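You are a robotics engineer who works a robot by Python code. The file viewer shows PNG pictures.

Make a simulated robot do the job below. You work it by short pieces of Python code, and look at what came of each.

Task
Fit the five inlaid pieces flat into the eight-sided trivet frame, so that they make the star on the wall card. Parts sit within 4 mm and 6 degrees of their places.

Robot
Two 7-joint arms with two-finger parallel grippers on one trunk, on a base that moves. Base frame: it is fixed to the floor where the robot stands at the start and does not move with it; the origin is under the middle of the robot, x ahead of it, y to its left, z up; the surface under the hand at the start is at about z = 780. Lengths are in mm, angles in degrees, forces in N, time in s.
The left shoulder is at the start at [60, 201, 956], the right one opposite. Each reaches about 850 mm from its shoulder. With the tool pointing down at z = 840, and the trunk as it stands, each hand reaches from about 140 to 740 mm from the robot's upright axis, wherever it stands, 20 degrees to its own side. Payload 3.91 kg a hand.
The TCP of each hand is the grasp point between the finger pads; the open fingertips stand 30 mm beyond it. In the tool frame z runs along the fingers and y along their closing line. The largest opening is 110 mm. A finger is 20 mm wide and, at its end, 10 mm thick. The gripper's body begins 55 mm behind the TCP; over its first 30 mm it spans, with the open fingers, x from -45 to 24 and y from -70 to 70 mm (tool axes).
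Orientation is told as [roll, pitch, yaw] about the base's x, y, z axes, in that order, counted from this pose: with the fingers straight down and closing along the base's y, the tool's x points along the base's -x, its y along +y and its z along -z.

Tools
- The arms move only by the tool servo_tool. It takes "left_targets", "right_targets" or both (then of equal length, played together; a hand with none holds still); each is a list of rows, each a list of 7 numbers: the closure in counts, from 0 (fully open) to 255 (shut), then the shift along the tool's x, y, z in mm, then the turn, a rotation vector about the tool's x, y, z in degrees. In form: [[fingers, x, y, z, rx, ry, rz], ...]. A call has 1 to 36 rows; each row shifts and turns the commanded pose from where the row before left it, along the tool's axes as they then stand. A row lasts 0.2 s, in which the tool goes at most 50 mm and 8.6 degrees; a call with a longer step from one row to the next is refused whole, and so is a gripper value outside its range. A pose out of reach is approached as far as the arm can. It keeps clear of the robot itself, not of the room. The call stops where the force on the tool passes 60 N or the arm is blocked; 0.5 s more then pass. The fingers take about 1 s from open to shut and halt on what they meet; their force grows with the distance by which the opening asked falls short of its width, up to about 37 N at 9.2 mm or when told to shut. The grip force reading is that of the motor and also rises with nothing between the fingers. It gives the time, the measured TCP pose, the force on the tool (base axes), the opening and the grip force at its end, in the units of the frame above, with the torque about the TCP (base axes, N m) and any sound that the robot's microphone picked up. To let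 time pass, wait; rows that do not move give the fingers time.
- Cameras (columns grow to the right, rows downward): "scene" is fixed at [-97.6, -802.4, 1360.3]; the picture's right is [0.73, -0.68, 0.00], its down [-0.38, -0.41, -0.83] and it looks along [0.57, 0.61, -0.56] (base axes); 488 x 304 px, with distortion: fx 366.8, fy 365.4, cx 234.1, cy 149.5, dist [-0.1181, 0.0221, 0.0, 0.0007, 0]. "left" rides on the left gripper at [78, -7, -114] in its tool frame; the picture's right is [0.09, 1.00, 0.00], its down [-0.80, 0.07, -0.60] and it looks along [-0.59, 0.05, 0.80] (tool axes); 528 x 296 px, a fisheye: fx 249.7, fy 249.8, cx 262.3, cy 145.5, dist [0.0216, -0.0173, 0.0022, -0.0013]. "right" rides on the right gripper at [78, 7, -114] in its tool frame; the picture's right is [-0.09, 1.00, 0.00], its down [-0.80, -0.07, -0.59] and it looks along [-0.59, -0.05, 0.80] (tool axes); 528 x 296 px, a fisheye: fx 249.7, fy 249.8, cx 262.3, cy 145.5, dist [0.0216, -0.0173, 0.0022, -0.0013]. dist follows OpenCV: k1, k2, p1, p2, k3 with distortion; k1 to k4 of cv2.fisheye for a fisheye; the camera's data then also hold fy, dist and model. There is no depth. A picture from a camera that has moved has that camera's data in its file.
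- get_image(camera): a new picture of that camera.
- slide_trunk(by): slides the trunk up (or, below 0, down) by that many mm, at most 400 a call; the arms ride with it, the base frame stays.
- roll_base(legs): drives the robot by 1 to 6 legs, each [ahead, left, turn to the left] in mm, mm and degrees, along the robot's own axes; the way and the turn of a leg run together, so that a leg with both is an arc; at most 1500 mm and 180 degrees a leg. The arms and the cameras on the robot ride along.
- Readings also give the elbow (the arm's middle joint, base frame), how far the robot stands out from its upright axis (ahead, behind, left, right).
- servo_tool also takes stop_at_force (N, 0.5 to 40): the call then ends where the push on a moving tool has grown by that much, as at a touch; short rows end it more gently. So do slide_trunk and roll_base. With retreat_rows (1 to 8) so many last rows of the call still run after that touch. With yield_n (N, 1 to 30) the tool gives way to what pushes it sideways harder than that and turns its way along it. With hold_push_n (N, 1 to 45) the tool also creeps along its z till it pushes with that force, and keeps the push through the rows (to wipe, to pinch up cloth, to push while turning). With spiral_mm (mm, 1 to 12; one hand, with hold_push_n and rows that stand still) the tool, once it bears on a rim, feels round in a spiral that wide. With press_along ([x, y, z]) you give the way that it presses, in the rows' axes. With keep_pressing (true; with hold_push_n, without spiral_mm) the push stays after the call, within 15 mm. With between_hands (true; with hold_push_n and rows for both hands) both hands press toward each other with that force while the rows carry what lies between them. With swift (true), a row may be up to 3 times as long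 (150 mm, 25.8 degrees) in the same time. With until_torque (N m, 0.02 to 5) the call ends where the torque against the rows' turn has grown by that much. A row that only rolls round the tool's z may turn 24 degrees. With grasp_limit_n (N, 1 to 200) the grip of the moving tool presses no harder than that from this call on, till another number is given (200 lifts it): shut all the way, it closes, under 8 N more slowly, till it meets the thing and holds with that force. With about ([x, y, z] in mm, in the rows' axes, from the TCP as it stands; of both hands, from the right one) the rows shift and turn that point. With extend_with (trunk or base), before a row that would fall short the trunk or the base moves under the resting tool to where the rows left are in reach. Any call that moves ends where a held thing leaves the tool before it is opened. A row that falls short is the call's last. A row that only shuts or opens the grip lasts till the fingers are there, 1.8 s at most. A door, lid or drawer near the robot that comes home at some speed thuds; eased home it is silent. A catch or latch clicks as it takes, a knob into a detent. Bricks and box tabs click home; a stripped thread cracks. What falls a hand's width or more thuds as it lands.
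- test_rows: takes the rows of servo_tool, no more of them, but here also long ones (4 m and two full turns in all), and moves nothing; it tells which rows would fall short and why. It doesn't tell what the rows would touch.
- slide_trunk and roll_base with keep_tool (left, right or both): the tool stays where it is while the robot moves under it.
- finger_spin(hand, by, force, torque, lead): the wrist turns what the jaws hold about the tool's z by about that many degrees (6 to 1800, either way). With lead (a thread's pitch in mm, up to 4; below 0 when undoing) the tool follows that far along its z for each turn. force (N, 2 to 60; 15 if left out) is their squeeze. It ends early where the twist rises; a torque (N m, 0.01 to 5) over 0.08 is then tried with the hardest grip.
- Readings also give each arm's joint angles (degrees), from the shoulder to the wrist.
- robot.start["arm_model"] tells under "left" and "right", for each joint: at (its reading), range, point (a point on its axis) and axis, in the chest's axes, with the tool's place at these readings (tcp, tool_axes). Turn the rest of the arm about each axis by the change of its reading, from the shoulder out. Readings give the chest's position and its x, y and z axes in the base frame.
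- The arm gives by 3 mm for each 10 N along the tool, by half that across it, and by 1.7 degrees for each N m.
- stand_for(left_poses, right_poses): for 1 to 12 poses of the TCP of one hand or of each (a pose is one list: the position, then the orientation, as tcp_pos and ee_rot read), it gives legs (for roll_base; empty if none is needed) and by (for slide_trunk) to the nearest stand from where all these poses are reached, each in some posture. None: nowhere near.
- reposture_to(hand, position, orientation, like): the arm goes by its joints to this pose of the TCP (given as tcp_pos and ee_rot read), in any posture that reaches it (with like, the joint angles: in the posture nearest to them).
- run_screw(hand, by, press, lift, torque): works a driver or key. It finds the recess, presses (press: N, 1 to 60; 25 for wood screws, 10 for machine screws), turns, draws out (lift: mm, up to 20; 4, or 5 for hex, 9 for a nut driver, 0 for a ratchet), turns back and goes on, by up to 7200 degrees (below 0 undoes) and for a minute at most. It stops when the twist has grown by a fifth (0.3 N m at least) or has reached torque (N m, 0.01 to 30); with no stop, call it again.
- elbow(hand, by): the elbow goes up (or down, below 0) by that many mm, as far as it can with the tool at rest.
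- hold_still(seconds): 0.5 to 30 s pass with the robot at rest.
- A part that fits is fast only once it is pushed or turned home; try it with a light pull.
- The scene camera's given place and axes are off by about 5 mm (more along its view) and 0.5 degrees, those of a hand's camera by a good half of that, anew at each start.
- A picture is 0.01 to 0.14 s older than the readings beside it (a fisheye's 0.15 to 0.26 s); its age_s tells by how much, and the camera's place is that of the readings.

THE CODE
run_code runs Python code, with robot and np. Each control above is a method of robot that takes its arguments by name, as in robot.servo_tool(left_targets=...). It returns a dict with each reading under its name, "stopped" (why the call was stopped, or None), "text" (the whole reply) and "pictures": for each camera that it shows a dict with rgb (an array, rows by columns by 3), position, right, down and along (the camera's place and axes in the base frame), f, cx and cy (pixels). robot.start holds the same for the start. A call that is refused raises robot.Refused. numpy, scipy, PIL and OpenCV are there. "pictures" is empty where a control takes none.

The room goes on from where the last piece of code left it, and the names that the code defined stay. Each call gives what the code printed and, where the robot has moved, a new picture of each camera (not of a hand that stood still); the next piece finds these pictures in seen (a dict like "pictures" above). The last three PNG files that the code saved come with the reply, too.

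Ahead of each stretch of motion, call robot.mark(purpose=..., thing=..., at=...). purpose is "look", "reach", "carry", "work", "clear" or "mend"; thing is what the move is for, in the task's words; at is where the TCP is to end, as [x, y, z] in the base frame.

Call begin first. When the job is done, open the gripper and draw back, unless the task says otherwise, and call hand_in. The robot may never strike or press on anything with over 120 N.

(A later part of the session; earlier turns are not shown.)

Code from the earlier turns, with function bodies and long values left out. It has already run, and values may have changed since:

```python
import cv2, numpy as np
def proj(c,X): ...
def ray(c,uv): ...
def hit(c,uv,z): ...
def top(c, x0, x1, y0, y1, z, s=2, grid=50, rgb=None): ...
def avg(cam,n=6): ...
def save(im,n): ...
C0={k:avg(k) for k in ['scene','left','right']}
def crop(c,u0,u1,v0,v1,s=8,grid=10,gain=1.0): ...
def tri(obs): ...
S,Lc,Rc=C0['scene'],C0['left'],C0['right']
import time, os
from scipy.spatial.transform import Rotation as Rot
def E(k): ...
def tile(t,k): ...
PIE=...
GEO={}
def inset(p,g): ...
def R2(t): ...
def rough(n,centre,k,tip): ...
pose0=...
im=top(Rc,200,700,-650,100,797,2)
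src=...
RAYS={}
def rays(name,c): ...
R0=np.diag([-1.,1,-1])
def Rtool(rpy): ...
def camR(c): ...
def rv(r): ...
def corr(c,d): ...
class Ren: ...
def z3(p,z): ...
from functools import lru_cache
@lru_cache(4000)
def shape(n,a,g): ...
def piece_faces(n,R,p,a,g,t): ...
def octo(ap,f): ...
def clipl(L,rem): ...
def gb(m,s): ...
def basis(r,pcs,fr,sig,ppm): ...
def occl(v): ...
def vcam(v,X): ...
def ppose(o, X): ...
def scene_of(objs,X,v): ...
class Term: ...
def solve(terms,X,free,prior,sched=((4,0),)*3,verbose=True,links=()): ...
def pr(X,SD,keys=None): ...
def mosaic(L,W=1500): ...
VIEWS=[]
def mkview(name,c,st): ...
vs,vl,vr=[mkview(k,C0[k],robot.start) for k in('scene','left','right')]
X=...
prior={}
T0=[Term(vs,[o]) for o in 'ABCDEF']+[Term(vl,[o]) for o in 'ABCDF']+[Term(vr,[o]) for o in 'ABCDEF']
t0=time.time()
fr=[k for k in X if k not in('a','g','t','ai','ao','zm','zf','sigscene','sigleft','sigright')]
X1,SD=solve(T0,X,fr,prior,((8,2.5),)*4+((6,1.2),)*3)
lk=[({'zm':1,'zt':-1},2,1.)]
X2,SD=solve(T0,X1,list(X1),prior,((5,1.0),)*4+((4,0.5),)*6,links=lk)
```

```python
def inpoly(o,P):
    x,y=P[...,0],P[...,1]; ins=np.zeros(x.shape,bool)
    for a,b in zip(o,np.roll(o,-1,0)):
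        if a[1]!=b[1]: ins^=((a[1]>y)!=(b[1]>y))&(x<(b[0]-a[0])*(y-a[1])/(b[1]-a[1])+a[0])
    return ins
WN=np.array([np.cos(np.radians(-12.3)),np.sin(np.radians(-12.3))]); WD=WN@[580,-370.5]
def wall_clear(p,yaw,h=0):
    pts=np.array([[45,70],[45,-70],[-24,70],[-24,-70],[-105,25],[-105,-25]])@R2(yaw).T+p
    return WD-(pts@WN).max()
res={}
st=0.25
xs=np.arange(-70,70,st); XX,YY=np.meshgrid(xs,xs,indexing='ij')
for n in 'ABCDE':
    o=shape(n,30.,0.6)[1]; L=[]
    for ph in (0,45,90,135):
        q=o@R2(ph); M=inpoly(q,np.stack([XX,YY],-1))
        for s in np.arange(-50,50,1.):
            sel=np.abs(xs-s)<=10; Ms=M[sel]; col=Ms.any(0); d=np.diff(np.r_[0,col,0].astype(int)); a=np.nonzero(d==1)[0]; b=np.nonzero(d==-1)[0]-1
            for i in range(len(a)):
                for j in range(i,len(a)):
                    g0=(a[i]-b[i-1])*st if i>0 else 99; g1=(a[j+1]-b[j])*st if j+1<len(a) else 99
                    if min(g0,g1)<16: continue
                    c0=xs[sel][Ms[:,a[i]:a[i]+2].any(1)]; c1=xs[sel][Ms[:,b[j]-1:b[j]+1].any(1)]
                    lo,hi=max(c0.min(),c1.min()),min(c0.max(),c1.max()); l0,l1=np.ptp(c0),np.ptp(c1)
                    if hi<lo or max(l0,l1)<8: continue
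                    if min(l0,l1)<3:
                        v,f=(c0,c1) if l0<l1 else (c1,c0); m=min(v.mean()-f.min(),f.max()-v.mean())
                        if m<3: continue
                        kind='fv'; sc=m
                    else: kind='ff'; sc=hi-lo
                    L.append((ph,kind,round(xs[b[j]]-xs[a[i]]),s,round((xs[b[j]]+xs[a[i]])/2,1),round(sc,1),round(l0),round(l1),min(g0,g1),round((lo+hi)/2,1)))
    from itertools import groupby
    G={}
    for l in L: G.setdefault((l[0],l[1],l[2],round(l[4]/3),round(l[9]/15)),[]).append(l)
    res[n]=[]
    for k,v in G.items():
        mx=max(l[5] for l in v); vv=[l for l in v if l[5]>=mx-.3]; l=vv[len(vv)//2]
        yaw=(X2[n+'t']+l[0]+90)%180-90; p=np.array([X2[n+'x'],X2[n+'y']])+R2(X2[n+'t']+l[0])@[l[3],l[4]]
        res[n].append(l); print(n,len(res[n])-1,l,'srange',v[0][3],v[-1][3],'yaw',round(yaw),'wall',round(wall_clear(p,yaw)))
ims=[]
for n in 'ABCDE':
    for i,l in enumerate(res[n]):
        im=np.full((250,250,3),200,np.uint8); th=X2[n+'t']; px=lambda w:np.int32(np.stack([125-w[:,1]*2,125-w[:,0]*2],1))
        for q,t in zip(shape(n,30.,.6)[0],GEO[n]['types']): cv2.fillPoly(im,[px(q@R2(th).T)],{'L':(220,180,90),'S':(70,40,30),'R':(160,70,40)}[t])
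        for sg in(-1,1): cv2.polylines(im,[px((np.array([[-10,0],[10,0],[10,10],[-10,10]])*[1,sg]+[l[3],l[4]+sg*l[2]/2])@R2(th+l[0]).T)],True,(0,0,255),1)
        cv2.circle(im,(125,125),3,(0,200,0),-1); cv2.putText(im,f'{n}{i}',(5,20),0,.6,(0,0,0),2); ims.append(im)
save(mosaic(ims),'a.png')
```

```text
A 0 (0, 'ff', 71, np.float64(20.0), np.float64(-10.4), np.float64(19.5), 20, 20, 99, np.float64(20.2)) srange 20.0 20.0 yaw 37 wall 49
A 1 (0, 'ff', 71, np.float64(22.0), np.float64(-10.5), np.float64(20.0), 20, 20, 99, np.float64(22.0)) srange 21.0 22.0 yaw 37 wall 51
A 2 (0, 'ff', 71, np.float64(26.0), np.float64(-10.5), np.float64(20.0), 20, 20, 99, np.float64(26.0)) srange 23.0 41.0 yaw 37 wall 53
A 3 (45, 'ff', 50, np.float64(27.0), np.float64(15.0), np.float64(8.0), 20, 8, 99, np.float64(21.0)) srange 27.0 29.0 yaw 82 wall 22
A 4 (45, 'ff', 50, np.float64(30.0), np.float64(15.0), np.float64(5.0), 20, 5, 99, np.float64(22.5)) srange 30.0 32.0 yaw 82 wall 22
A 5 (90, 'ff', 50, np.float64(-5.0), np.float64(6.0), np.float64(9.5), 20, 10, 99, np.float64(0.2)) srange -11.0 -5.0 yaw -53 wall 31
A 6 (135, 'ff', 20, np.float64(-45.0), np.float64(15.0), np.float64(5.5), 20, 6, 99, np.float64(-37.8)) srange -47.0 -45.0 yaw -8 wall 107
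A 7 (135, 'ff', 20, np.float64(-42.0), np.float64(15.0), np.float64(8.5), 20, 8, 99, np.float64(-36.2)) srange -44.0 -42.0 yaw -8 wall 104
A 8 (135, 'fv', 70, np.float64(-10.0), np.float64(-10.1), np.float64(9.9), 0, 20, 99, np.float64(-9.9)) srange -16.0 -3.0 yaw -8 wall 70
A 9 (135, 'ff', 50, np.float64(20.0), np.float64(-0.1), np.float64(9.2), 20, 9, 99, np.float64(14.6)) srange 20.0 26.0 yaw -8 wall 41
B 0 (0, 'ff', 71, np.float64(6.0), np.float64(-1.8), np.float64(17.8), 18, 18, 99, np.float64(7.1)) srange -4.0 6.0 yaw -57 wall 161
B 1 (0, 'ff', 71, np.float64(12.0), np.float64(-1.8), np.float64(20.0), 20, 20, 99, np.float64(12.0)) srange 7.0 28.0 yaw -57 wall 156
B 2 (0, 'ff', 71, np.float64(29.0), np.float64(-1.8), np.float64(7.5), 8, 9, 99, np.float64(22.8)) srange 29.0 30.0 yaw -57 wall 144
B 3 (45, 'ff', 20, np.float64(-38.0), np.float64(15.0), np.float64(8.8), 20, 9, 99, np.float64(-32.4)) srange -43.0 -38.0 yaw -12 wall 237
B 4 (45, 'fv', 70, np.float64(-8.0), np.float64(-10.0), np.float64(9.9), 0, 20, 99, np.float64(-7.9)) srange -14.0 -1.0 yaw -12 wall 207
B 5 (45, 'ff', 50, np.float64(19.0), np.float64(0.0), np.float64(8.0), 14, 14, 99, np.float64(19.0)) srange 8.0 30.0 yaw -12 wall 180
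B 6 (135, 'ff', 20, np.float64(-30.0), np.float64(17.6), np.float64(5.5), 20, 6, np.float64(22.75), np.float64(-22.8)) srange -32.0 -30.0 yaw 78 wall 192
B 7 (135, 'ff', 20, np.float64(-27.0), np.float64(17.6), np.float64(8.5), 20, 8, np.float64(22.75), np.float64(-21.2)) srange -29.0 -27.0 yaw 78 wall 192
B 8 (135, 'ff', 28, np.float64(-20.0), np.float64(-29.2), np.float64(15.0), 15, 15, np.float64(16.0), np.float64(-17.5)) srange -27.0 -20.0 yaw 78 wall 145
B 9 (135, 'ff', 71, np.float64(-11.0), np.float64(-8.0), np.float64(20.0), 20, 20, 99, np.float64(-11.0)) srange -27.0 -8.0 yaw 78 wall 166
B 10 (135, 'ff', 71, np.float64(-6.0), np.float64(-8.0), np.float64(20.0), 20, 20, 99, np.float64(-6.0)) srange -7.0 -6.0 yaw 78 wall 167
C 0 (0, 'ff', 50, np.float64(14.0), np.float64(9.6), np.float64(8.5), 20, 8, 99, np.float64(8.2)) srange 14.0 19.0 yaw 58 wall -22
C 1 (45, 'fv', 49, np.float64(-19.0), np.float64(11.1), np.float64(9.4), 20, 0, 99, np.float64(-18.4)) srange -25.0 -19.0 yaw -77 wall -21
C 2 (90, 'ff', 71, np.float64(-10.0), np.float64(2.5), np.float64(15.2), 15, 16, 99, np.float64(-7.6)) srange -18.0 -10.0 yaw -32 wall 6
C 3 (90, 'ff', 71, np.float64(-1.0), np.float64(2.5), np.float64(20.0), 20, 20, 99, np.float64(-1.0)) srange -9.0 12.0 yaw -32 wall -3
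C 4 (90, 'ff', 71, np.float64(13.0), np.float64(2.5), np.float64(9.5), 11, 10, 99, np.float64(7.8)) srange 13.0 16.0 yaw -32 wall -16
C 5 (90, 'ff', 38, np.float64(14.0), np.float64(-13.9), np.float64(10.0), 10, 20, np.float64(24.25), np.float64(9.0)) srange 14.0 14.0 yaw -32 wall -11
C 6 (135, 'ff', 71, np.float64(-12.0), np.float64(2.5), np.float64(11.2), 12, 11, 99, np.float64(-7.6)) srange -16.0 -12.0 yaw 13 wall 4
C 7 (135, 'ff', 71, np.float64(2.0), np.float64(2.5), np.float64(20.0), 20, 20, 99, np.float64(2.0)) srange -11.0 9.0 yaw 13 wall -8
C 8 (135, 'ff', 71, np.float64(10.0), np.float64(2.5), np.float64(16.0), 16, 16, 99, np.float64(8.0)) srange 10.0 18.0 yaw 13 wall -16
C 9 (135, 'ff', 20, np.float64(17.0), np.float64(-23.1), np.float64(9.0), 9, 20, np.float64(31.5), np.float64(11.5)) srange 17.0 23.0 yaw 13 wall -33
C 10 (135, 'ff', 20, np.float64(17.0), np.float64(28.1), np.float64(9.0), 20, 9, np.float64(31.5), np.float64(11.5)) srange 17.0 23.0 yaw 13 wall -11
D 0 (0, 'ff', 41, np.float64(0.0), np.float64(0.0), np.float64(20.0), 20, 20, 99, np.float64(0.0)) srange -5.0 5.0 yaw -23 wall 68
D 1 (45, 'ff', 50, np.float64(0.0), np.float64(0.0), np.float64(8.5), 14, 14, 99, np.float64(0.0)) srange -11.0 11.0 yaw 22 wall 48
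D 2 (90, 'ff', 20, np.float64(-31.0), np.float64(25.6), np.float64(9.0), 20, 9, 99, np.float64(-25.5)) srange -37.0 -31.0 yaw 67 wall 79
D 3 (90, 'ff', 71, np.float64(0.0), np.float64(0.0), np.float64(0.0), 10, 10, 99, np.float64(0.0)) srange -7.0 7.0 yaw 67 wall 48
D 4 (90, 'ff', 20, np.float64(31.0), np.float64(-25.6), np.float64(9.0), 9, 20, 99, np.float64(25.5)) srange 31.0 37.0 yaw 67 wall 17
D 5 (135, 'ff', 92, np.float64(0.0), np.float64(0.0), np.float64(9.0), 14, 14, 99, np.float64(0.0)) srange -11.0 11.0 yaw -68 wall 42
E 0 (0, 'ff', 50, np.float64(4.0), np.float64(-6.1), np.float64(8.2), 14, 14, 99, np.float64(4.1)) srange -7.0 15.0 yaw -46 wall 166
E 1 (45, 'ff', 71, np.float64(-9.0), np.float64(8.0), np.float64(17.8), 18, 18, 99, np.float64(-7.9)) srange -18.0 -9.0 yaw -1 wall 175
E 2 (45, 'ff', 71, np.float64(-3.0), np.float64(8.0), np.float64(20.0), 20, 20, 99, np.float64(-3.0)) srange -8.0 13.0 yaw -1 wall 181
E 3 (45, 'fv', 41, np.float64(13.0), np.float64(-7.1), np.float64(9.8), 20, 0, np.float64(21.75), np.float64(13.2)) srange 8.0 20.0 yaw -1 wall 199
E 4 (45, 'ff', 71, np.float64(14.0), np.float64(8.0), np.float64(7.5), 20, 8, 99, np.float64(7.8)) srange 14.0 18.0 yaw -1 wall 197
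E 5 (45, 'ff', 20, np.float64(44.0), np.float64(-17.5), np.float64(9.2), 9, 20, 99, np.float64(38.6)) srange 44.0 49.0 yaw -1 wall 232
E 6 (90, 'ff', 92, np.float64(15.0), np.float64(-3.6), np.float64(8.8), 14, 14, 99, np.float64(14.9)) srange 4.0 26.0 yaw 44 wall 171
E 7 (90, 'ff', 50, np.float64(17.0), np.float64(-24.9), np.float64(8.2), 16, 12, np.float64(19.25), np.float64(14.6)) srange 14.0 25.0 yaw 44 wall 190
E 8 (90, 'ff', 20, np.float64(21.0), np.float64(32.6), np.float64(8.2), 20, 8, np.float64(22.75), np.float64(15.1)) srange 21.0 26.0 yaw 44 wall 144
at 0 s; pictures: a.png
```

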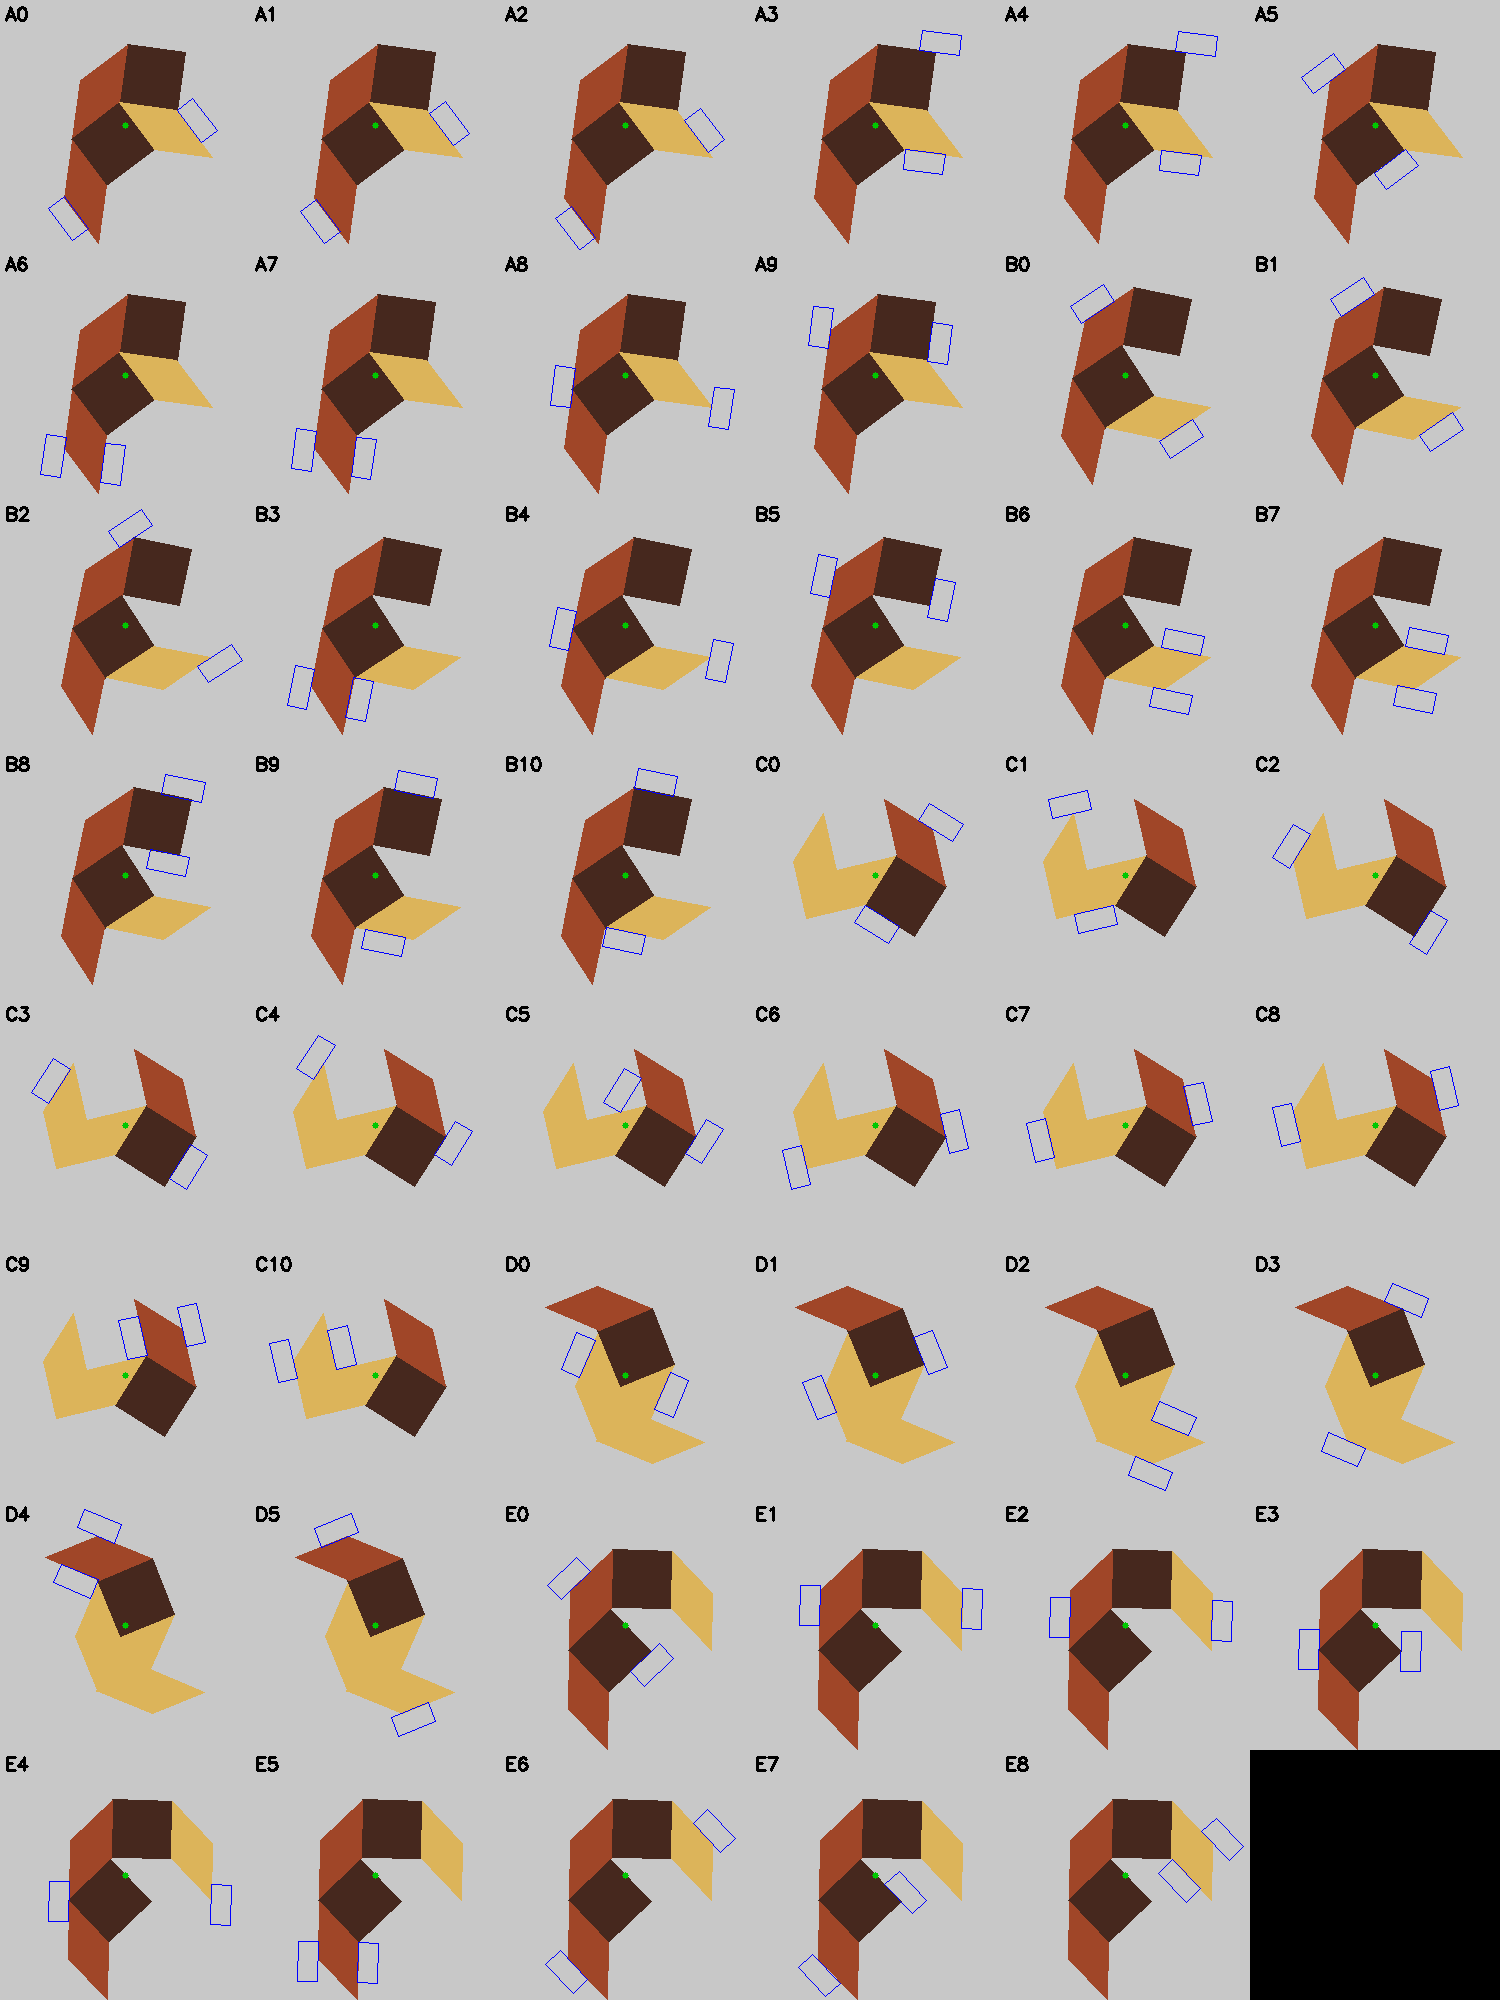

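```python
Sx,Lx=vcam(vs,X2),vcam(vl,X2)
for a,b in(((320.3,93.1),(23.3,167.2)),((298.6,25.8),(24.2,266.7)),((346.2,153.2),(22.7,115.6)),((326.7,134),(39.5,127.8)),((294.2,93.3),(78,166.5))):
    p,e=tri([(Sx,a),(Lx,b)]); print(p,e,round(p[:2]@WN-WD,1))
ST=dict(robot.start)
def cnt(gap): return float(np.clip(round((110-gap)/110*255),0,255))
def cur(h): return np.array(ST[h+'_tcp_pos'],float),Rtool(ST[h+'_ee_rot'])
from scipy.interpolate import PchipInterpolator
def path_rows(h,way,g0,g1=None,v=32.,w=7.,start=None,nmin=2,gfrom=0.):
    # way: list of (pos, rpy); one smooth path with soft start and end
    p,R=start or cur(h); e0=Rot.from_matrix(R@R0).as_euler('xyz',degrees=True)
    Q=np.array([np.r_[p,e0]]+[np.r_[a,b] for a,b in way],float)
    d=np.diff(Q,axis=0); L=np.maximum(np.maximum(np.linalg.norm(d[:,:3],axis=1)/v,np.linalg.norm(d[:,3:],axis=1)/w),1e-3)
    s=np.r_[0,np.cumsum(L)]; f=PchipInterpolator(s,Q) if len(Q)>2 else (lambda t:Q[0]+d[0]*t/s[-1])
    n=max(int(np.ceil(s[-1]))+2,nmin)
    while True:
        wv=np.minimum(1,np.minimum(np.arange(n)+1,n-np.arange(n))/3.); t=np.cumsum(wv)/wv.sum()*s[-1]
        rows=[];pp,RR=p,R
        for i,ti in enumerate(t):
            q=f(ti); Rn=Rtool(q[3:]); g=g0 if (g1 is None or (i+1)/n<=gfrom) else g1
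            rows.append([g,*(RR.T@(q[:3]-pp)),*Rot.from_matrix(RR.T@Rn).as_rotvec(degrees=True)]); pp,RR=q[:3],Rn
        A=np.array(rows)
        if np.linalg.norm(A[:,1:4],axis=1).max()<48 and np.linalg.norm(A[:,4:],axis=1).max()<8.4: return A.tolist()
        n+=1
def servo(h,rows,**k):
    r=robot.servo_tool(**{h+'_targets':rows},**k); ST.update(r)
    print(len(rows),'rows',{q:r.get(q) for q in('stopped','clock',h+'_tcp_pos',h+'_ee_rot',h+'_force',h+'_wrist_torque',h+'_finger_gap',h+'_grip_force',h+'_joint angles','chest position')})
    for l in r['text'].split('\n'):
        if not any(l.startswith(q) for q in('clock','left_','right_','trunk','robot x','stands','chest')): print('  >',l)
    return r
def test(h,way):
    p,R=cur(h); rows=[]
    for a,b in way:
        Rn=Rtool(b); rows.append([0,*(R.T@(np.array(a)-p)),*Rot.from_matrix(R.T@Rn).as_rotvec(degrees=True)]); p,R=np.array(a,float),Rn
    print(h,robot.test_rows(**{h+'_targets':rows})['text'])
test('right',[((385,-380,950),(0,0,-12)),((500,-345,880),(0,-8,-32)),((505,-340,815),(0,-8,-32)),((400,-350,870),(0,-8,-12)),((400,-350,822),(0,-8,-12)),((423,-504,880),(0,0,-23)),((423,-504,818),(0,0,-23)),((365,-350,870),(0,0,-102)),((365,-350,826),(0,0,-102)),((303,-480,880),(0,0,-1)),((303,-480,818),(0,0,-1)),((335,-335,870),(0,0,123)),((335,-335,826),(0,0,123))])
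test('left',[((405,-55,880),(0,0,-57)),((405,-55,818),(0,0,-57)),((410,-300,870),(0,0,-102)),((410,-300,826),(0,0,-102)),((528,-88,880),(0,0,-53)),((528,-88,818),(0,0,-53)),((360,-270,870),(0,0,-12)),((360,-270,826),(0,0,-12))])
ims=[]
for v in(vl,vr):
    for (u0,u1,v0,v1) in((100,200,75,175),(325,425,75,175)):
        im=crop(v['c'],u0,u1,v0,v1,7,gain=1.5)
        for sg in(-1,1):
            y=sg*v['gap']/2
            for pts in([[10,y,-20],[10,y,30],[-10,y,30],[-10,y,-20]],[[10,y,30],[10,y+sg*10,30],[10,y+sg*10,10]]):
                uv=proj(v['c'],np.array(pts)@v['Rt'].T+v['pt']); cv2.polylines(im,[np.int32((uv-[u0,v0]+.5)*7)],False,(255,0,0),1)
        ims.append(im)
save(mosaic(ims),'a.png')
```

```text
[ 583.7 -363.3  991.4] [0.2, 0.2] 2.1
[ 604.4 -266.  1129. ] [0.4, 0.4] 1.6
[ 562.  -470.   879.4] [0.8, 0.8] 3.6
[ 575.9 -402.   896.5] [0.3, 0.3] 2.7
[ 602.4 -271.9  952.6] [0.1, 0.1] 0.9
right every row is in reach
left every row is in reach
at 0 s; pictures: scene, a.png
```

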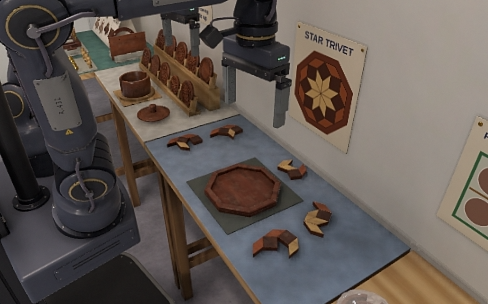

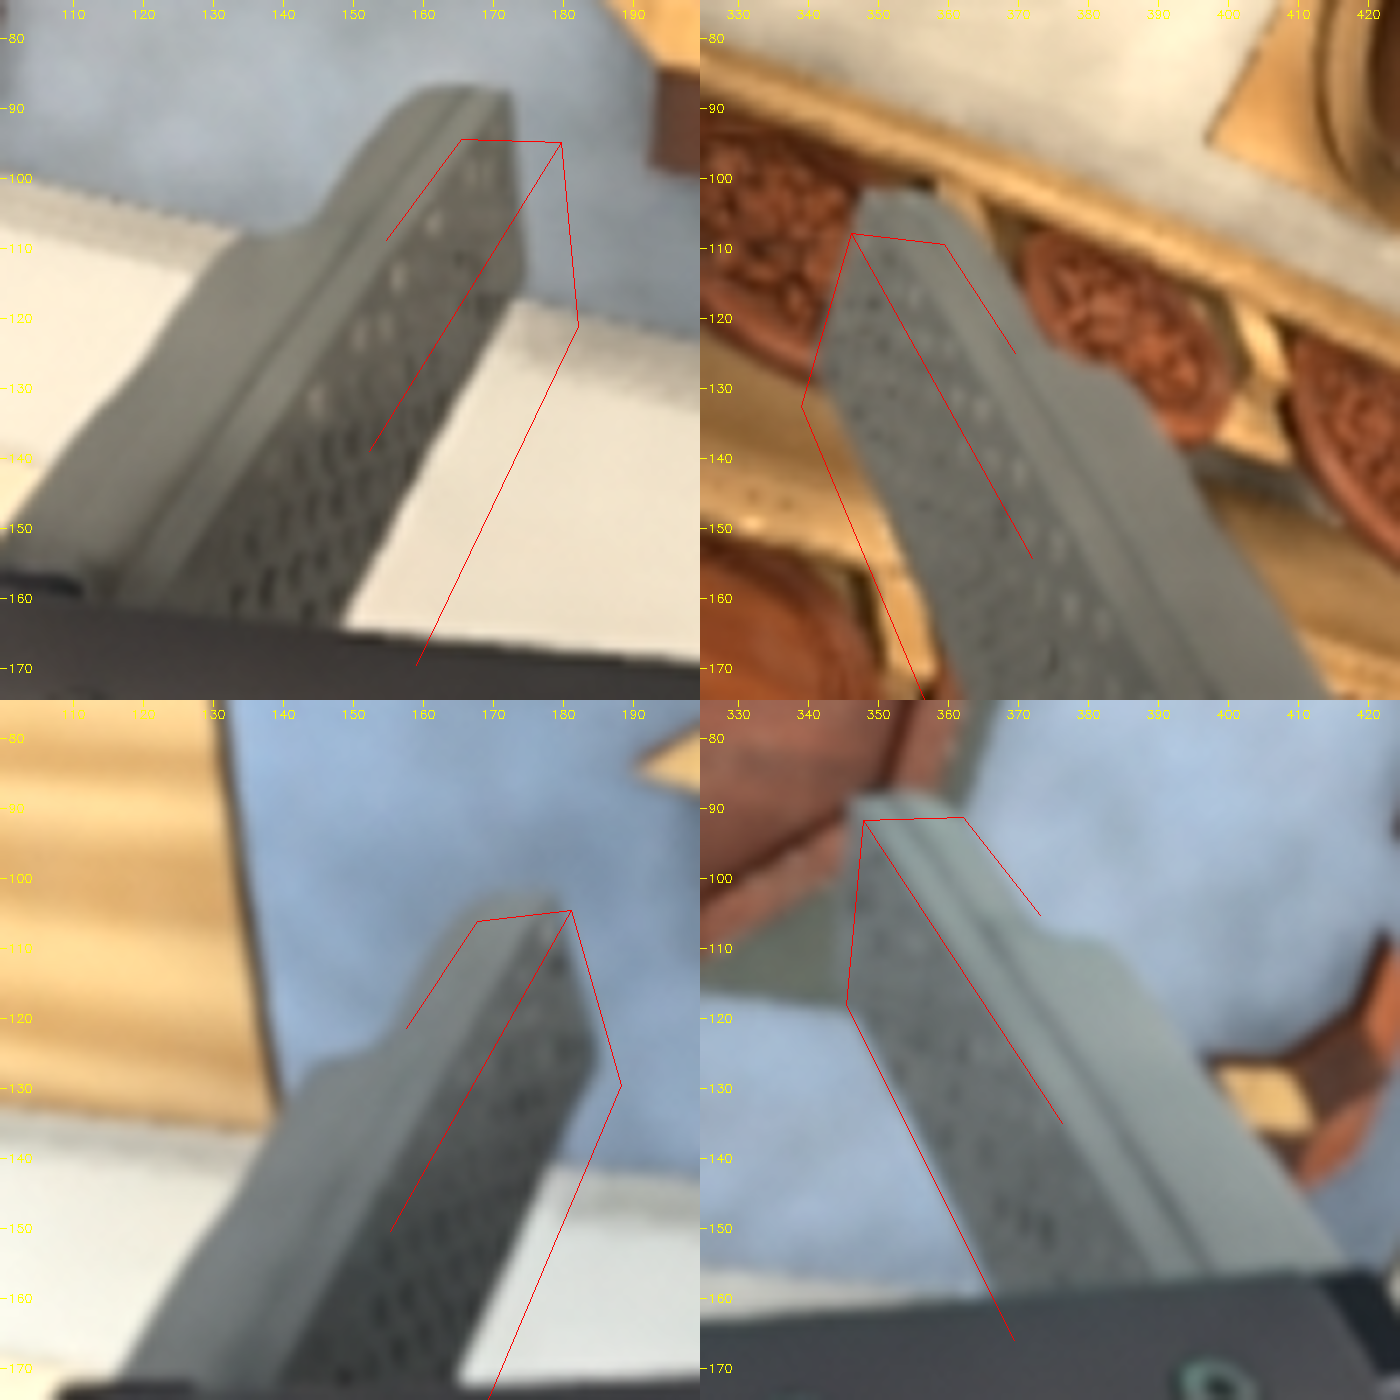

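```python
robot.mark(purpose='reach',thing='inlaid piece (far one, two light tiles)',at=[385,-380,950])
r=servo('right',path_rows('right',[((385,-380,950),(0,-2,-12))],cnt(88)))
def grab(name,n=5):
    L=[]
    for _ in range(n+1):
        r=robot.get_image(camera=name); L.append(r['pictures'][name])
    L=L[1:]; c=dict(L[-1]); c['rgb']=np.mean([l['rgb'].astype(np.float32) for l in L],0).astype(np.float32)
    v=mkview(name,c,ST)
    if name!='scene': print('cam in tool',((c['position']-v['pt'])@v['Rt']).round(2),'spread',np.ptp([l['position'] for l in L],axis=0).round(2),Rot.from_matrix(v['Rt'].T@camR(c)).as_euler('xyz',degrees=True).round(2))
    return v
v1=grab('right')
for v in(vl,vr): print(((v['c']['position']-v['pt'])@v['Rt']).round(2),Rot.from_matrix(v['Rt'].T@camR(v['c'])).as_euler('xyz',degrees=True).round(2))
save(crop(v1['c'],0,528,0,200,3,grid=20,gain=1.3),'a.png')
```

```text
7 rows {'stopped': None, 'clock': 2.6, 'right_tcp_pos': [382.6, -378.9, 951.1], 'right_ee_rot': [-0.3, -1.9, -12.2], 'right_force': [0.4, 0.3, 0.0], 'right_wrist_torque': [0.0, 0.0, -0.03], 'right_finger_gap': 88.0, 'right_grip_force': 0.0, 'right_joint angles': [18.4, 4.9, 1.8, 101.5, -21.1, 66.9, 2.4], 'chest position': [2.1, -1.0, 955.4]}
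  > right joints allow a turn about the tool's z of: [170.0, -170.0]
cam in tool [  77.66    6.26 -113.67] spread [0. 0. 0.] [-36.46   0.18  95.15]
[  79.81   -7.16 -113.77] [-3.648e+01 -4.000e-02  8.508e+01]
[  77.5     5.6  -113.99] [-36.44  -0.15  95.03]
at 3 s; pictures: scene, right, a.png
```

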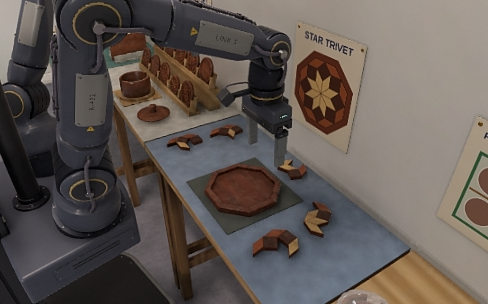

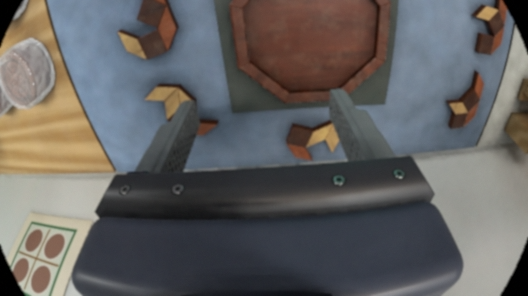

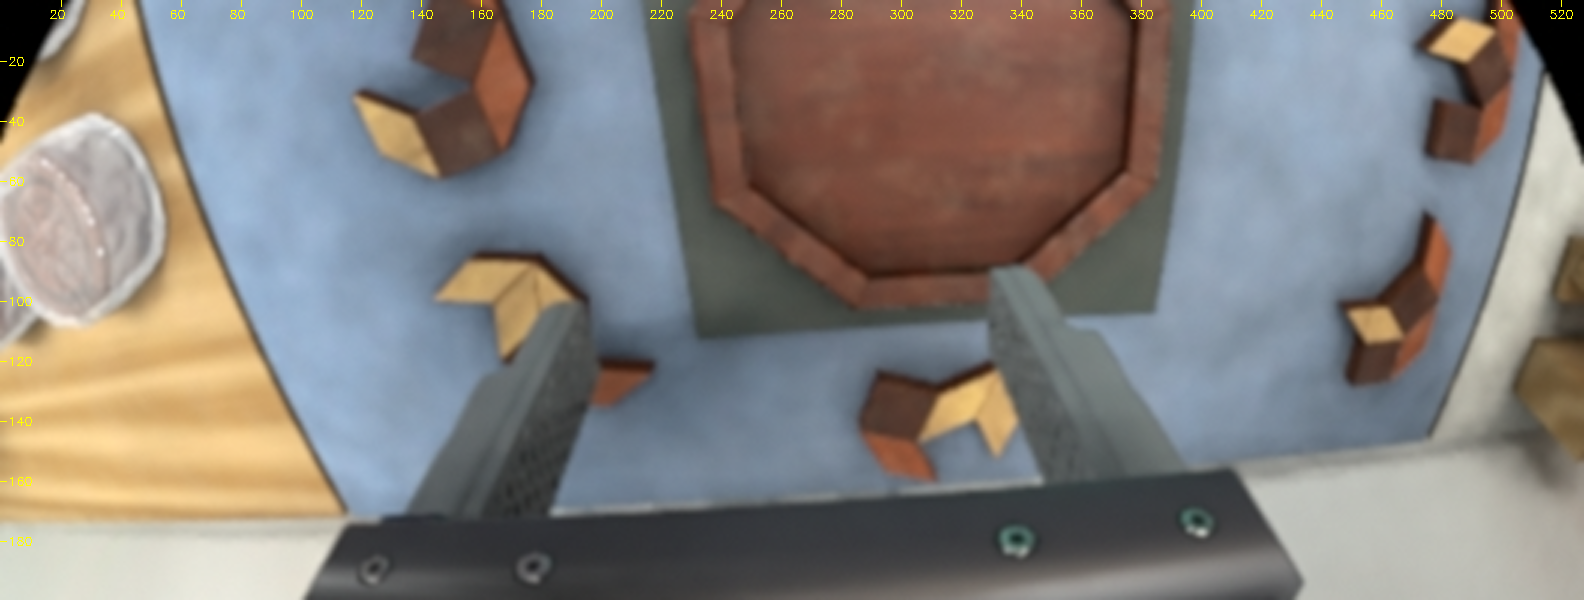

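```python
from scipy.ndimage import map_coordinates
MNT={'right':(np.array([78.,6.8,-114]),Rot.from_euler('xyz',[-36.45,0,95],degrees=True).as_matrix()),'left':(np.array([78.,-6.8,-114]),Rot.from_euler('xyz',[-36.45,0,85],degrees=True).as_matrix())}
def toolcam(v):
    p,R=MNT[v['name']]; Rt=camR(v['c'])@R.T; return v['c']['position']-Rt@p,Rt
def camtool(v,X):
    p,R=MNT[v['name']]; c=dict(v['c'],position=p,right=R[:,0],down=R[:,1],along=R[:,2])
    return corr(c,np.array([X[f"{v['name']}{i}"] for i in range(6)]))
def toolpose(v,X):
    c=vcam(v,X); ct=camtool(v,X); Rt=camR(c)@camR(ct).T; return c['position']-Rt@ct['position'],Rt
def fedges(X,gap):
    w=X.get('fw',10.); out=[]
    for s in(-1,1):
        y=s*(gap/2+X.get('fg',0))
        out+=[(np.array([-w,y,25]),np.array([-w,y,-3]),10),(np.array([-w+3,y,30]),np.array([w-4,y,30]),6),(np.array([w,y+s*2,30]),np.array([w,y+s*6.5,30]),3)]
    return out
class Fing:
    def __init__(s,v,use=range(6)): s.v=v; s.use=use
    def keys(s,X): return [f"{s.v['name']}{i}" for i in range(6)]+['fw','fg']
    def pts(s,X):
        c=camtool(s.v,X); P=[];N=[]
        for i,(a,b,n) in enumerate(fedges(X,s.v['gap'])):
            if i not in s.use: continue
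            q=a+(b-a)*np.linspace(0,1,n)[:,None]; uv=proj(c,q); t=proj(c,q+(b-a)*.01)-uv; t/=np.linalg.norm(t,axis=1,keepdims=True)
            P.append(uv);N.append(np.stack([-t[:,1],t[:,0]],1))
        return np.concatenate(P),np.concatenate(N)
    def prep(s,X,band=4,ex=0):
        P,N=s.pts(X); t=np.arange(-3,3.01,.1); Q=P[:,None]+N[:,None]*t[None,:,None]; im=gb(s.v['c']['rgb'].astype(np.float32),.5)
        I=np.stack([map_coordinates(im[...,k],[Q[...,1],Q[...,0]],order=3,mode='nearest') for k in range(3)],-1); G=np.linalg.norm(np.gradient(I,axis=1),axis=2)*10
        j=G.argmax(1); s.M=Q[np.arange(len(P)),j]; s.N=N; s.w=((j>2)&(j<len(t)-3)&(G.max(1)>8))*1.; s.ok=True; s.sc=0
    def res(s,X): return ((s.pts(X)[0]-s.M)*s.N).sum(1)
    def lin(s,X,free):
        r=s.res(X); K=[k for k in s.keys(X) if k in free]; w=s.w/.8/np.sqrt(1+(r/.7)**2)
        J=np.array([(s.res(dict(X,**{k:X[k]+.01}))-r)/.01*w for k in K]).T; r=r*w; return K,J.T@J,J.T@r,r@r
from scipy.optimize import least_squares
X3=dict(X2,fw=10.,fg=0.,zf=X2['zr']-8); prior.update(fw=(10,.5),fg=(0,.3),left2=(0,5),right2=(0,5))
for v,uv in((vl,[(172.6,87.3),(175,114.5),(347.6,101.3),(340.7,127.3)]),(vr,[(178.3,101.3),(185.3,126),(346,88.3),(344,116)])):
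    ks=[v['name']+str(i) for i in range(6)]
    f=lambda d:np.r_[(proj(camtool(v,dict(zip(ks,d))),[[10,-55,30],[-10,-55,30],[10,55,30],[-10,55,30]])-uv).ravel(),d[:3]/5,d[3:]/.3]
    o=least_squares(f,np.zeros(6)); print(v['name'],o.x.round(2),o.fun[:8].round(1)); X3.update(zip(ks,o.x))
F0=[Fing(vl),Fing(vr),Fing(v1)]
Xf,SD=solve(F0,X3,[f'{c}{i}' for c in('left','right') for i in range(6)]+['fw','fg'],prior,verbose=False); pr(Xf,SD)
for f in F0: f.prep(Xf); print((f.res(Xf)*f.w).round(1))
```

```text
left [ 1.41  1.47  8.34 -0.03  0.02 -0.06] [ 0.1 -0.2  0.4  0.5  0.2 -0.3 -0.5  0.1]
right [ 0.07  2.3   1.4  -0.03  0.01 -0.15] [-0.   0.   0.1  0.6  0.2  0.1 -0.2 -0.7]
left0=1.25(0.77)  left1=1.80(0.74)  left2=8.31(0.84)  left3=-0.07(0.28)  left4=0.08(0.26)  left5=-0.01(0.13)  right0=-0.02(0.75)  right1=2.84(0.77)  right2=1.02(0.97)  right3=-0.10(0.27)  right4=0.05(0.25)  right5=-0.13(0.14)  fw=9.63(0.14)  fg=0.09(0.27)
[-0.2  0.  -0.1 -0.1  0.1 -0.1  0.   0.   0.   0.1  0.   0.2  0.1  0.1
  0.  -0.3  0.3 -0.2 -0.1 -1.6  0.1  0.2  0.1 -0.1  0.   0.2  0.   0.1
 -0.2  0.1 -0.2  0.1  0.2 -0.1  0.1 -0.3  0.   0. ]
[ 0.1  0.   0.  -0.1  0.1 -0.2 -0.1  0.   0.1  0.1  0.1  0.   0.1  0.4
  0.1 -0.3  0.   0.   0.  -2.6 -0.2  0.1 -0.1  0.1 -0.1 -0.1  0.1  0.
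 -0.1  0.   0.  -0.   0.   0.3  0.  -0.4  0.3  0.1]
[-0.3 -0.1  0.1 -0.1 -0.1  0.1  0.2  0.   0.1  0.  -0.1 -0.   0.  -0.2
 -1.1 -1.5 -0.9 -0.   0.3  0.  -0.6  0.5  0.3  0.   0.2  0.3 -0.1 -0.4
  0.3 -0.2 -0.3  0.   0.2  0.   0.1 -0.4 -0.2  0.4]
at 3 s; pictures: none, as the robot has not moved
```

```python
def addview(v,X,sp=.5,sr=.1):
    for i in range(6): X[f"v{v['id']}_{i}"]=0.; prior[f"v{v['id']}_{i}"]=(0,sp if i<3 else sr)
X3=dict(Xf)
for v in(vl,vr,v1): addview(v,X3)
T1=[Term(v1,[o]) for o in 'ABCDEF']
lk=[({'zm':1,'zt':-1},2,1.),({'zr':1,'zf':-1},8,.2)]
X3,SD=solve(T0+T1+F0,X3,list(X3),prior,((7,2.0),)*4+((5,1.0),)*3+((4,0.5),)*4,links=lk)
pr(X3,SD)
for t in T1: t.prep(X3)
save(mosaic([t.show(X3,3) for t in T1 if t.ok]),'a.png')
for v in(vl,vr,v1): print(v['pt'],toolcam(v)[0].round(2),toolpose(v,X3)[0].round(2))
```

```text
sc 121.5 step 5.62 scene1
sc 83.8 step 2.96 scene0
sc 72.1 step 1.9 scene0
sc 71.2 step 2.03 scene1
sc 98.5 step 1.53 scene2
sc 95.1 step 1.06 zr
sc 94.5 step 0.52 zr
sc 116.0 step 0.82 zr
sc 114.8 step 0.5 zr
sc 114.4 step 0.68 scene0
sc 114.3 step 0.49 scene2
a=29.84(0.07)  g=0.53(0.04)  t=9.84(0.17)  zt=779.32(1.07)  zm=780.24(1.25)  zf=788.58(1.05)  zr=796.08(1.03)  ai=76.25(0.20)  ao=85.96(0.20)  Fx=377.99(0.65)  Fy=-319.93(0.39)  Ft=-11.89(0.13)  sigscene=0.28(0.04)  sigleft=0.66(0.04)  sigright=0.95(0.02)  Ax=534.80(0.83)  Ay=-89.03(0.52)  At=-142.53(0.16)  Bx=406.43(0.72)  By=-46.93(0.54)  Bt=-56.53(0.22)  Ex=312.12(0.68)  Ey=-490.46(0.60)  Et=-226.27(0.15)  Cx=526.90(0.82)  Cy=-351.83(0.45)  Ct=-121.84(0.18)  Dx=429.64(0.77)  Dy=-506.44(0.62)  Dt=-382.65(0.16)  scene0=3.56(1.37)  scene1=-1.76(1.13)  scene2=-10.70(1.61)  scene3=-0.27(0.05)  scene4=-0.38(0.08)  scene5=0.14(0.07)  left0=0.45(0.37)  left1=1.20(0.45)  left2=8.53(0.78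)  left3=-0.30(0.15)  left4=0.35(0.12)  left5=-0.13(0.09)  right0=-0.49(0.28)  right1=2.41(0.34)  right2=1.25(0.87)  right3=-0.25(0.10)  right4=0.21(0.09)  right5=-0.23(0.09)  fw=9.64(0.13)  fg=0.02(0.25)  v1_0=-0.00(0.47)  v1_1=0.21(0.46)  v1_2=0.13(0.45)  v1_3=-0.05(0.09)  v1_4=0.04(0.09)  v1_5=-0.06(0.08)  v2_0=0.18(0.42)  v2_1=-0.16(0.41)  v2_2=-0.43(0.39)  v2_3=0.06(0.07)  v2_4=0.07(0.07)  v2_5=0.08(0.07)  v3_0=-0.05(0.38)  v3_1=-0.34(0.39)  v3_2=0.34(0.39)  v3_3=-0.03(0.07)  v3_4=-0.03(0.07)  v3_5=-0.13(0.07)
[ 445.1   -8.1 1074.2] [ 443.37   -8.66 1074.02] [ 443.7    -8.54 1074.1 ]
[ 314.  -407.1 1086. ] [ 314.44 -408.63 1085.97] [ 313.96 -408.23 1086.14]
[ 382.6 -378.9  951.1] [ 382.9  -379.37  950.81] [ 382.86 -379.5   950.37]
at 3 s; pictures: a.png
```

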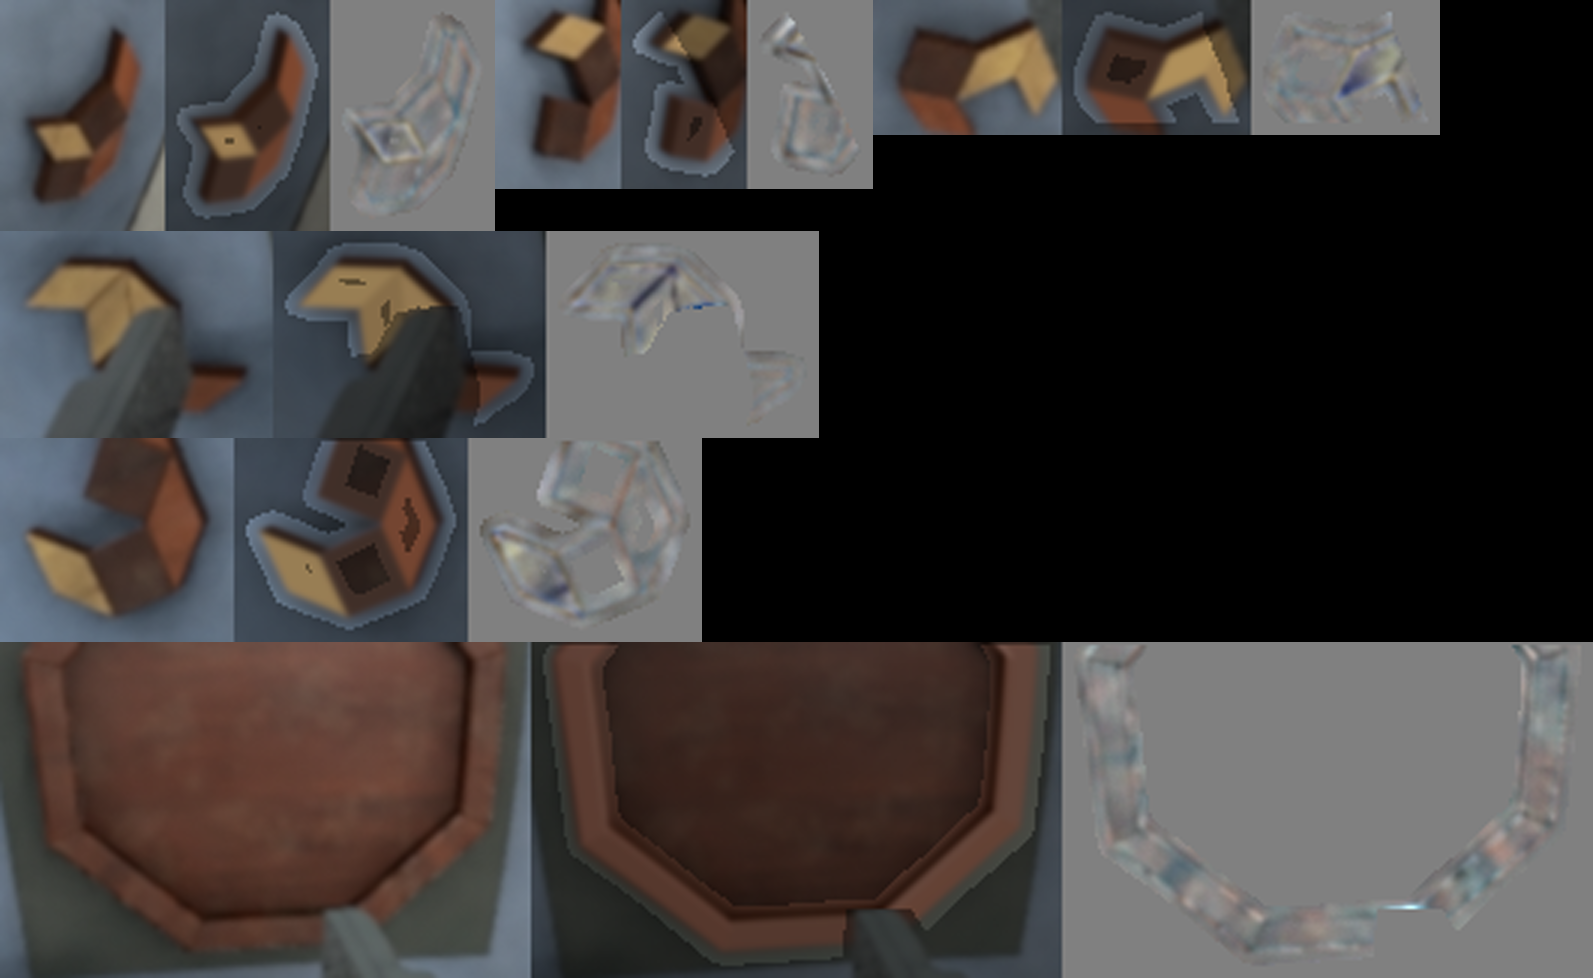

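```python
XC=X3
def occl(v):
    c=v['c']; h,w=c['rgb'].shape[:2]; m=np.zeros((h,w),np.uint8)
    if v['name']=='scene': return v.get('extra',m)>0
    ct=camtool(v,XC); g=v['gap']/2
    def box(x0,x1,y0,y1,z0,z1):
        pts=np.array([[x,y0+(y1-y0)*s,z] for x in(x0,x1) for s in np.linspace(0,1,8) for z in np.linspace(z0,z1,6)])
        cv2.fillConvexPoly(m,cv2.convexHull(np.int32(np.round(proj(ct,pts)))),1)
    for s in(-1,1):
        box(-10,10,s*g,s*(g+10.5),-10,30); box(-10,10,s*g,s*(g+17),-55,9)
    cv2.fillPoly(m,[np.int32([(60,296),(100,173),(260,167),(415,153),(470,296)] if v['name']=='right' else [(50,296),(72,153),(260,170),(435,178),(490,296)])],1)
    m=cv2.dilate(m,np.ones((5,5),np.uint8))
    U,V=np.meshgrid(np.arange(w),np.arange(h)); m[np.hypot(U-262,V-145)>258]=1
    if 'extra' in v: m|=v['extra']
    return m>0
def overlay(v,X,objs,u0,u1,v0,v1,s=6,gain=1.5,lines=True):
    im=crop(v['c'],u0,u1,v0,v1,s,gain=gain); c=vcam(v,X); pcs,fr=scene_of(objs,X,v)
    def pl(q,col):
        t=np.linspace(0,1,7)[:-1,None,None]; qq=(q*(1-t)+np.roll(q,-1,0)*t).transpose(1,0,2).reshape(-1,3); uv=(proj(c,qq)-[u0,v0]+.5)*s
        if lines: cv2.polylines(im,[np.int32(uv*16)],True,col,1,cv2.LINE_AA,4)
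        else:
            for p in uv: cv2.circle(im,tuple(np.int32(p)),1,col,-1)
    for T,Sd in pcs:
        for q in T: pl(q,(0,255,0))
    if fr is not None:
        pl(z3(octo(fr[1],fr[0]),fr[3]),(0,255,255)); pl(z3(octo(fr[2],fr[0]),fr[3]),(0,255,255)); pl(z3(octo(fr[1],fr[0]),fr[4]),(255,255,0))
    return im
save(overlay(v1,X3,['F'],220,400,0,115,8,2.0,False),'a.png')
save(overlay(vs,X3,['F'],195,290,155,222,14,2.2,False),'b.png')
Sx,Lx=vcam(vs,X3),vcam(vl,X3)
for a,b in(((320.3,93.1),(23.3,167.2)),((298.6,25.8),(24.2,266.7)),((346.2,153.2),(22.7,115.6)),((326.7,134),(39.5,127.8)),((294.2,93.3),(78,166.5))):
    p,e=tri([(Sx,a),(Lx,b)]); print(p,e,round(p[:2]@WN-WD,1))
```

```text
[ 590.2 -365.7  989.2] [0.1, 0.1] 8.9
[ 610.7 -268.3 1127.4] [0.4, 0.4] 8.2
[ 568.8 -472.5  876.7] [0.8, 0.8] 10.8
[ 582.7 -404.3  893.9] [0.3, 0.3] 9.8
[ 609.1 -273.7  950.2] [0.0, 0.0] 7.8
at 3 s; pictures: a.png, b.png
```

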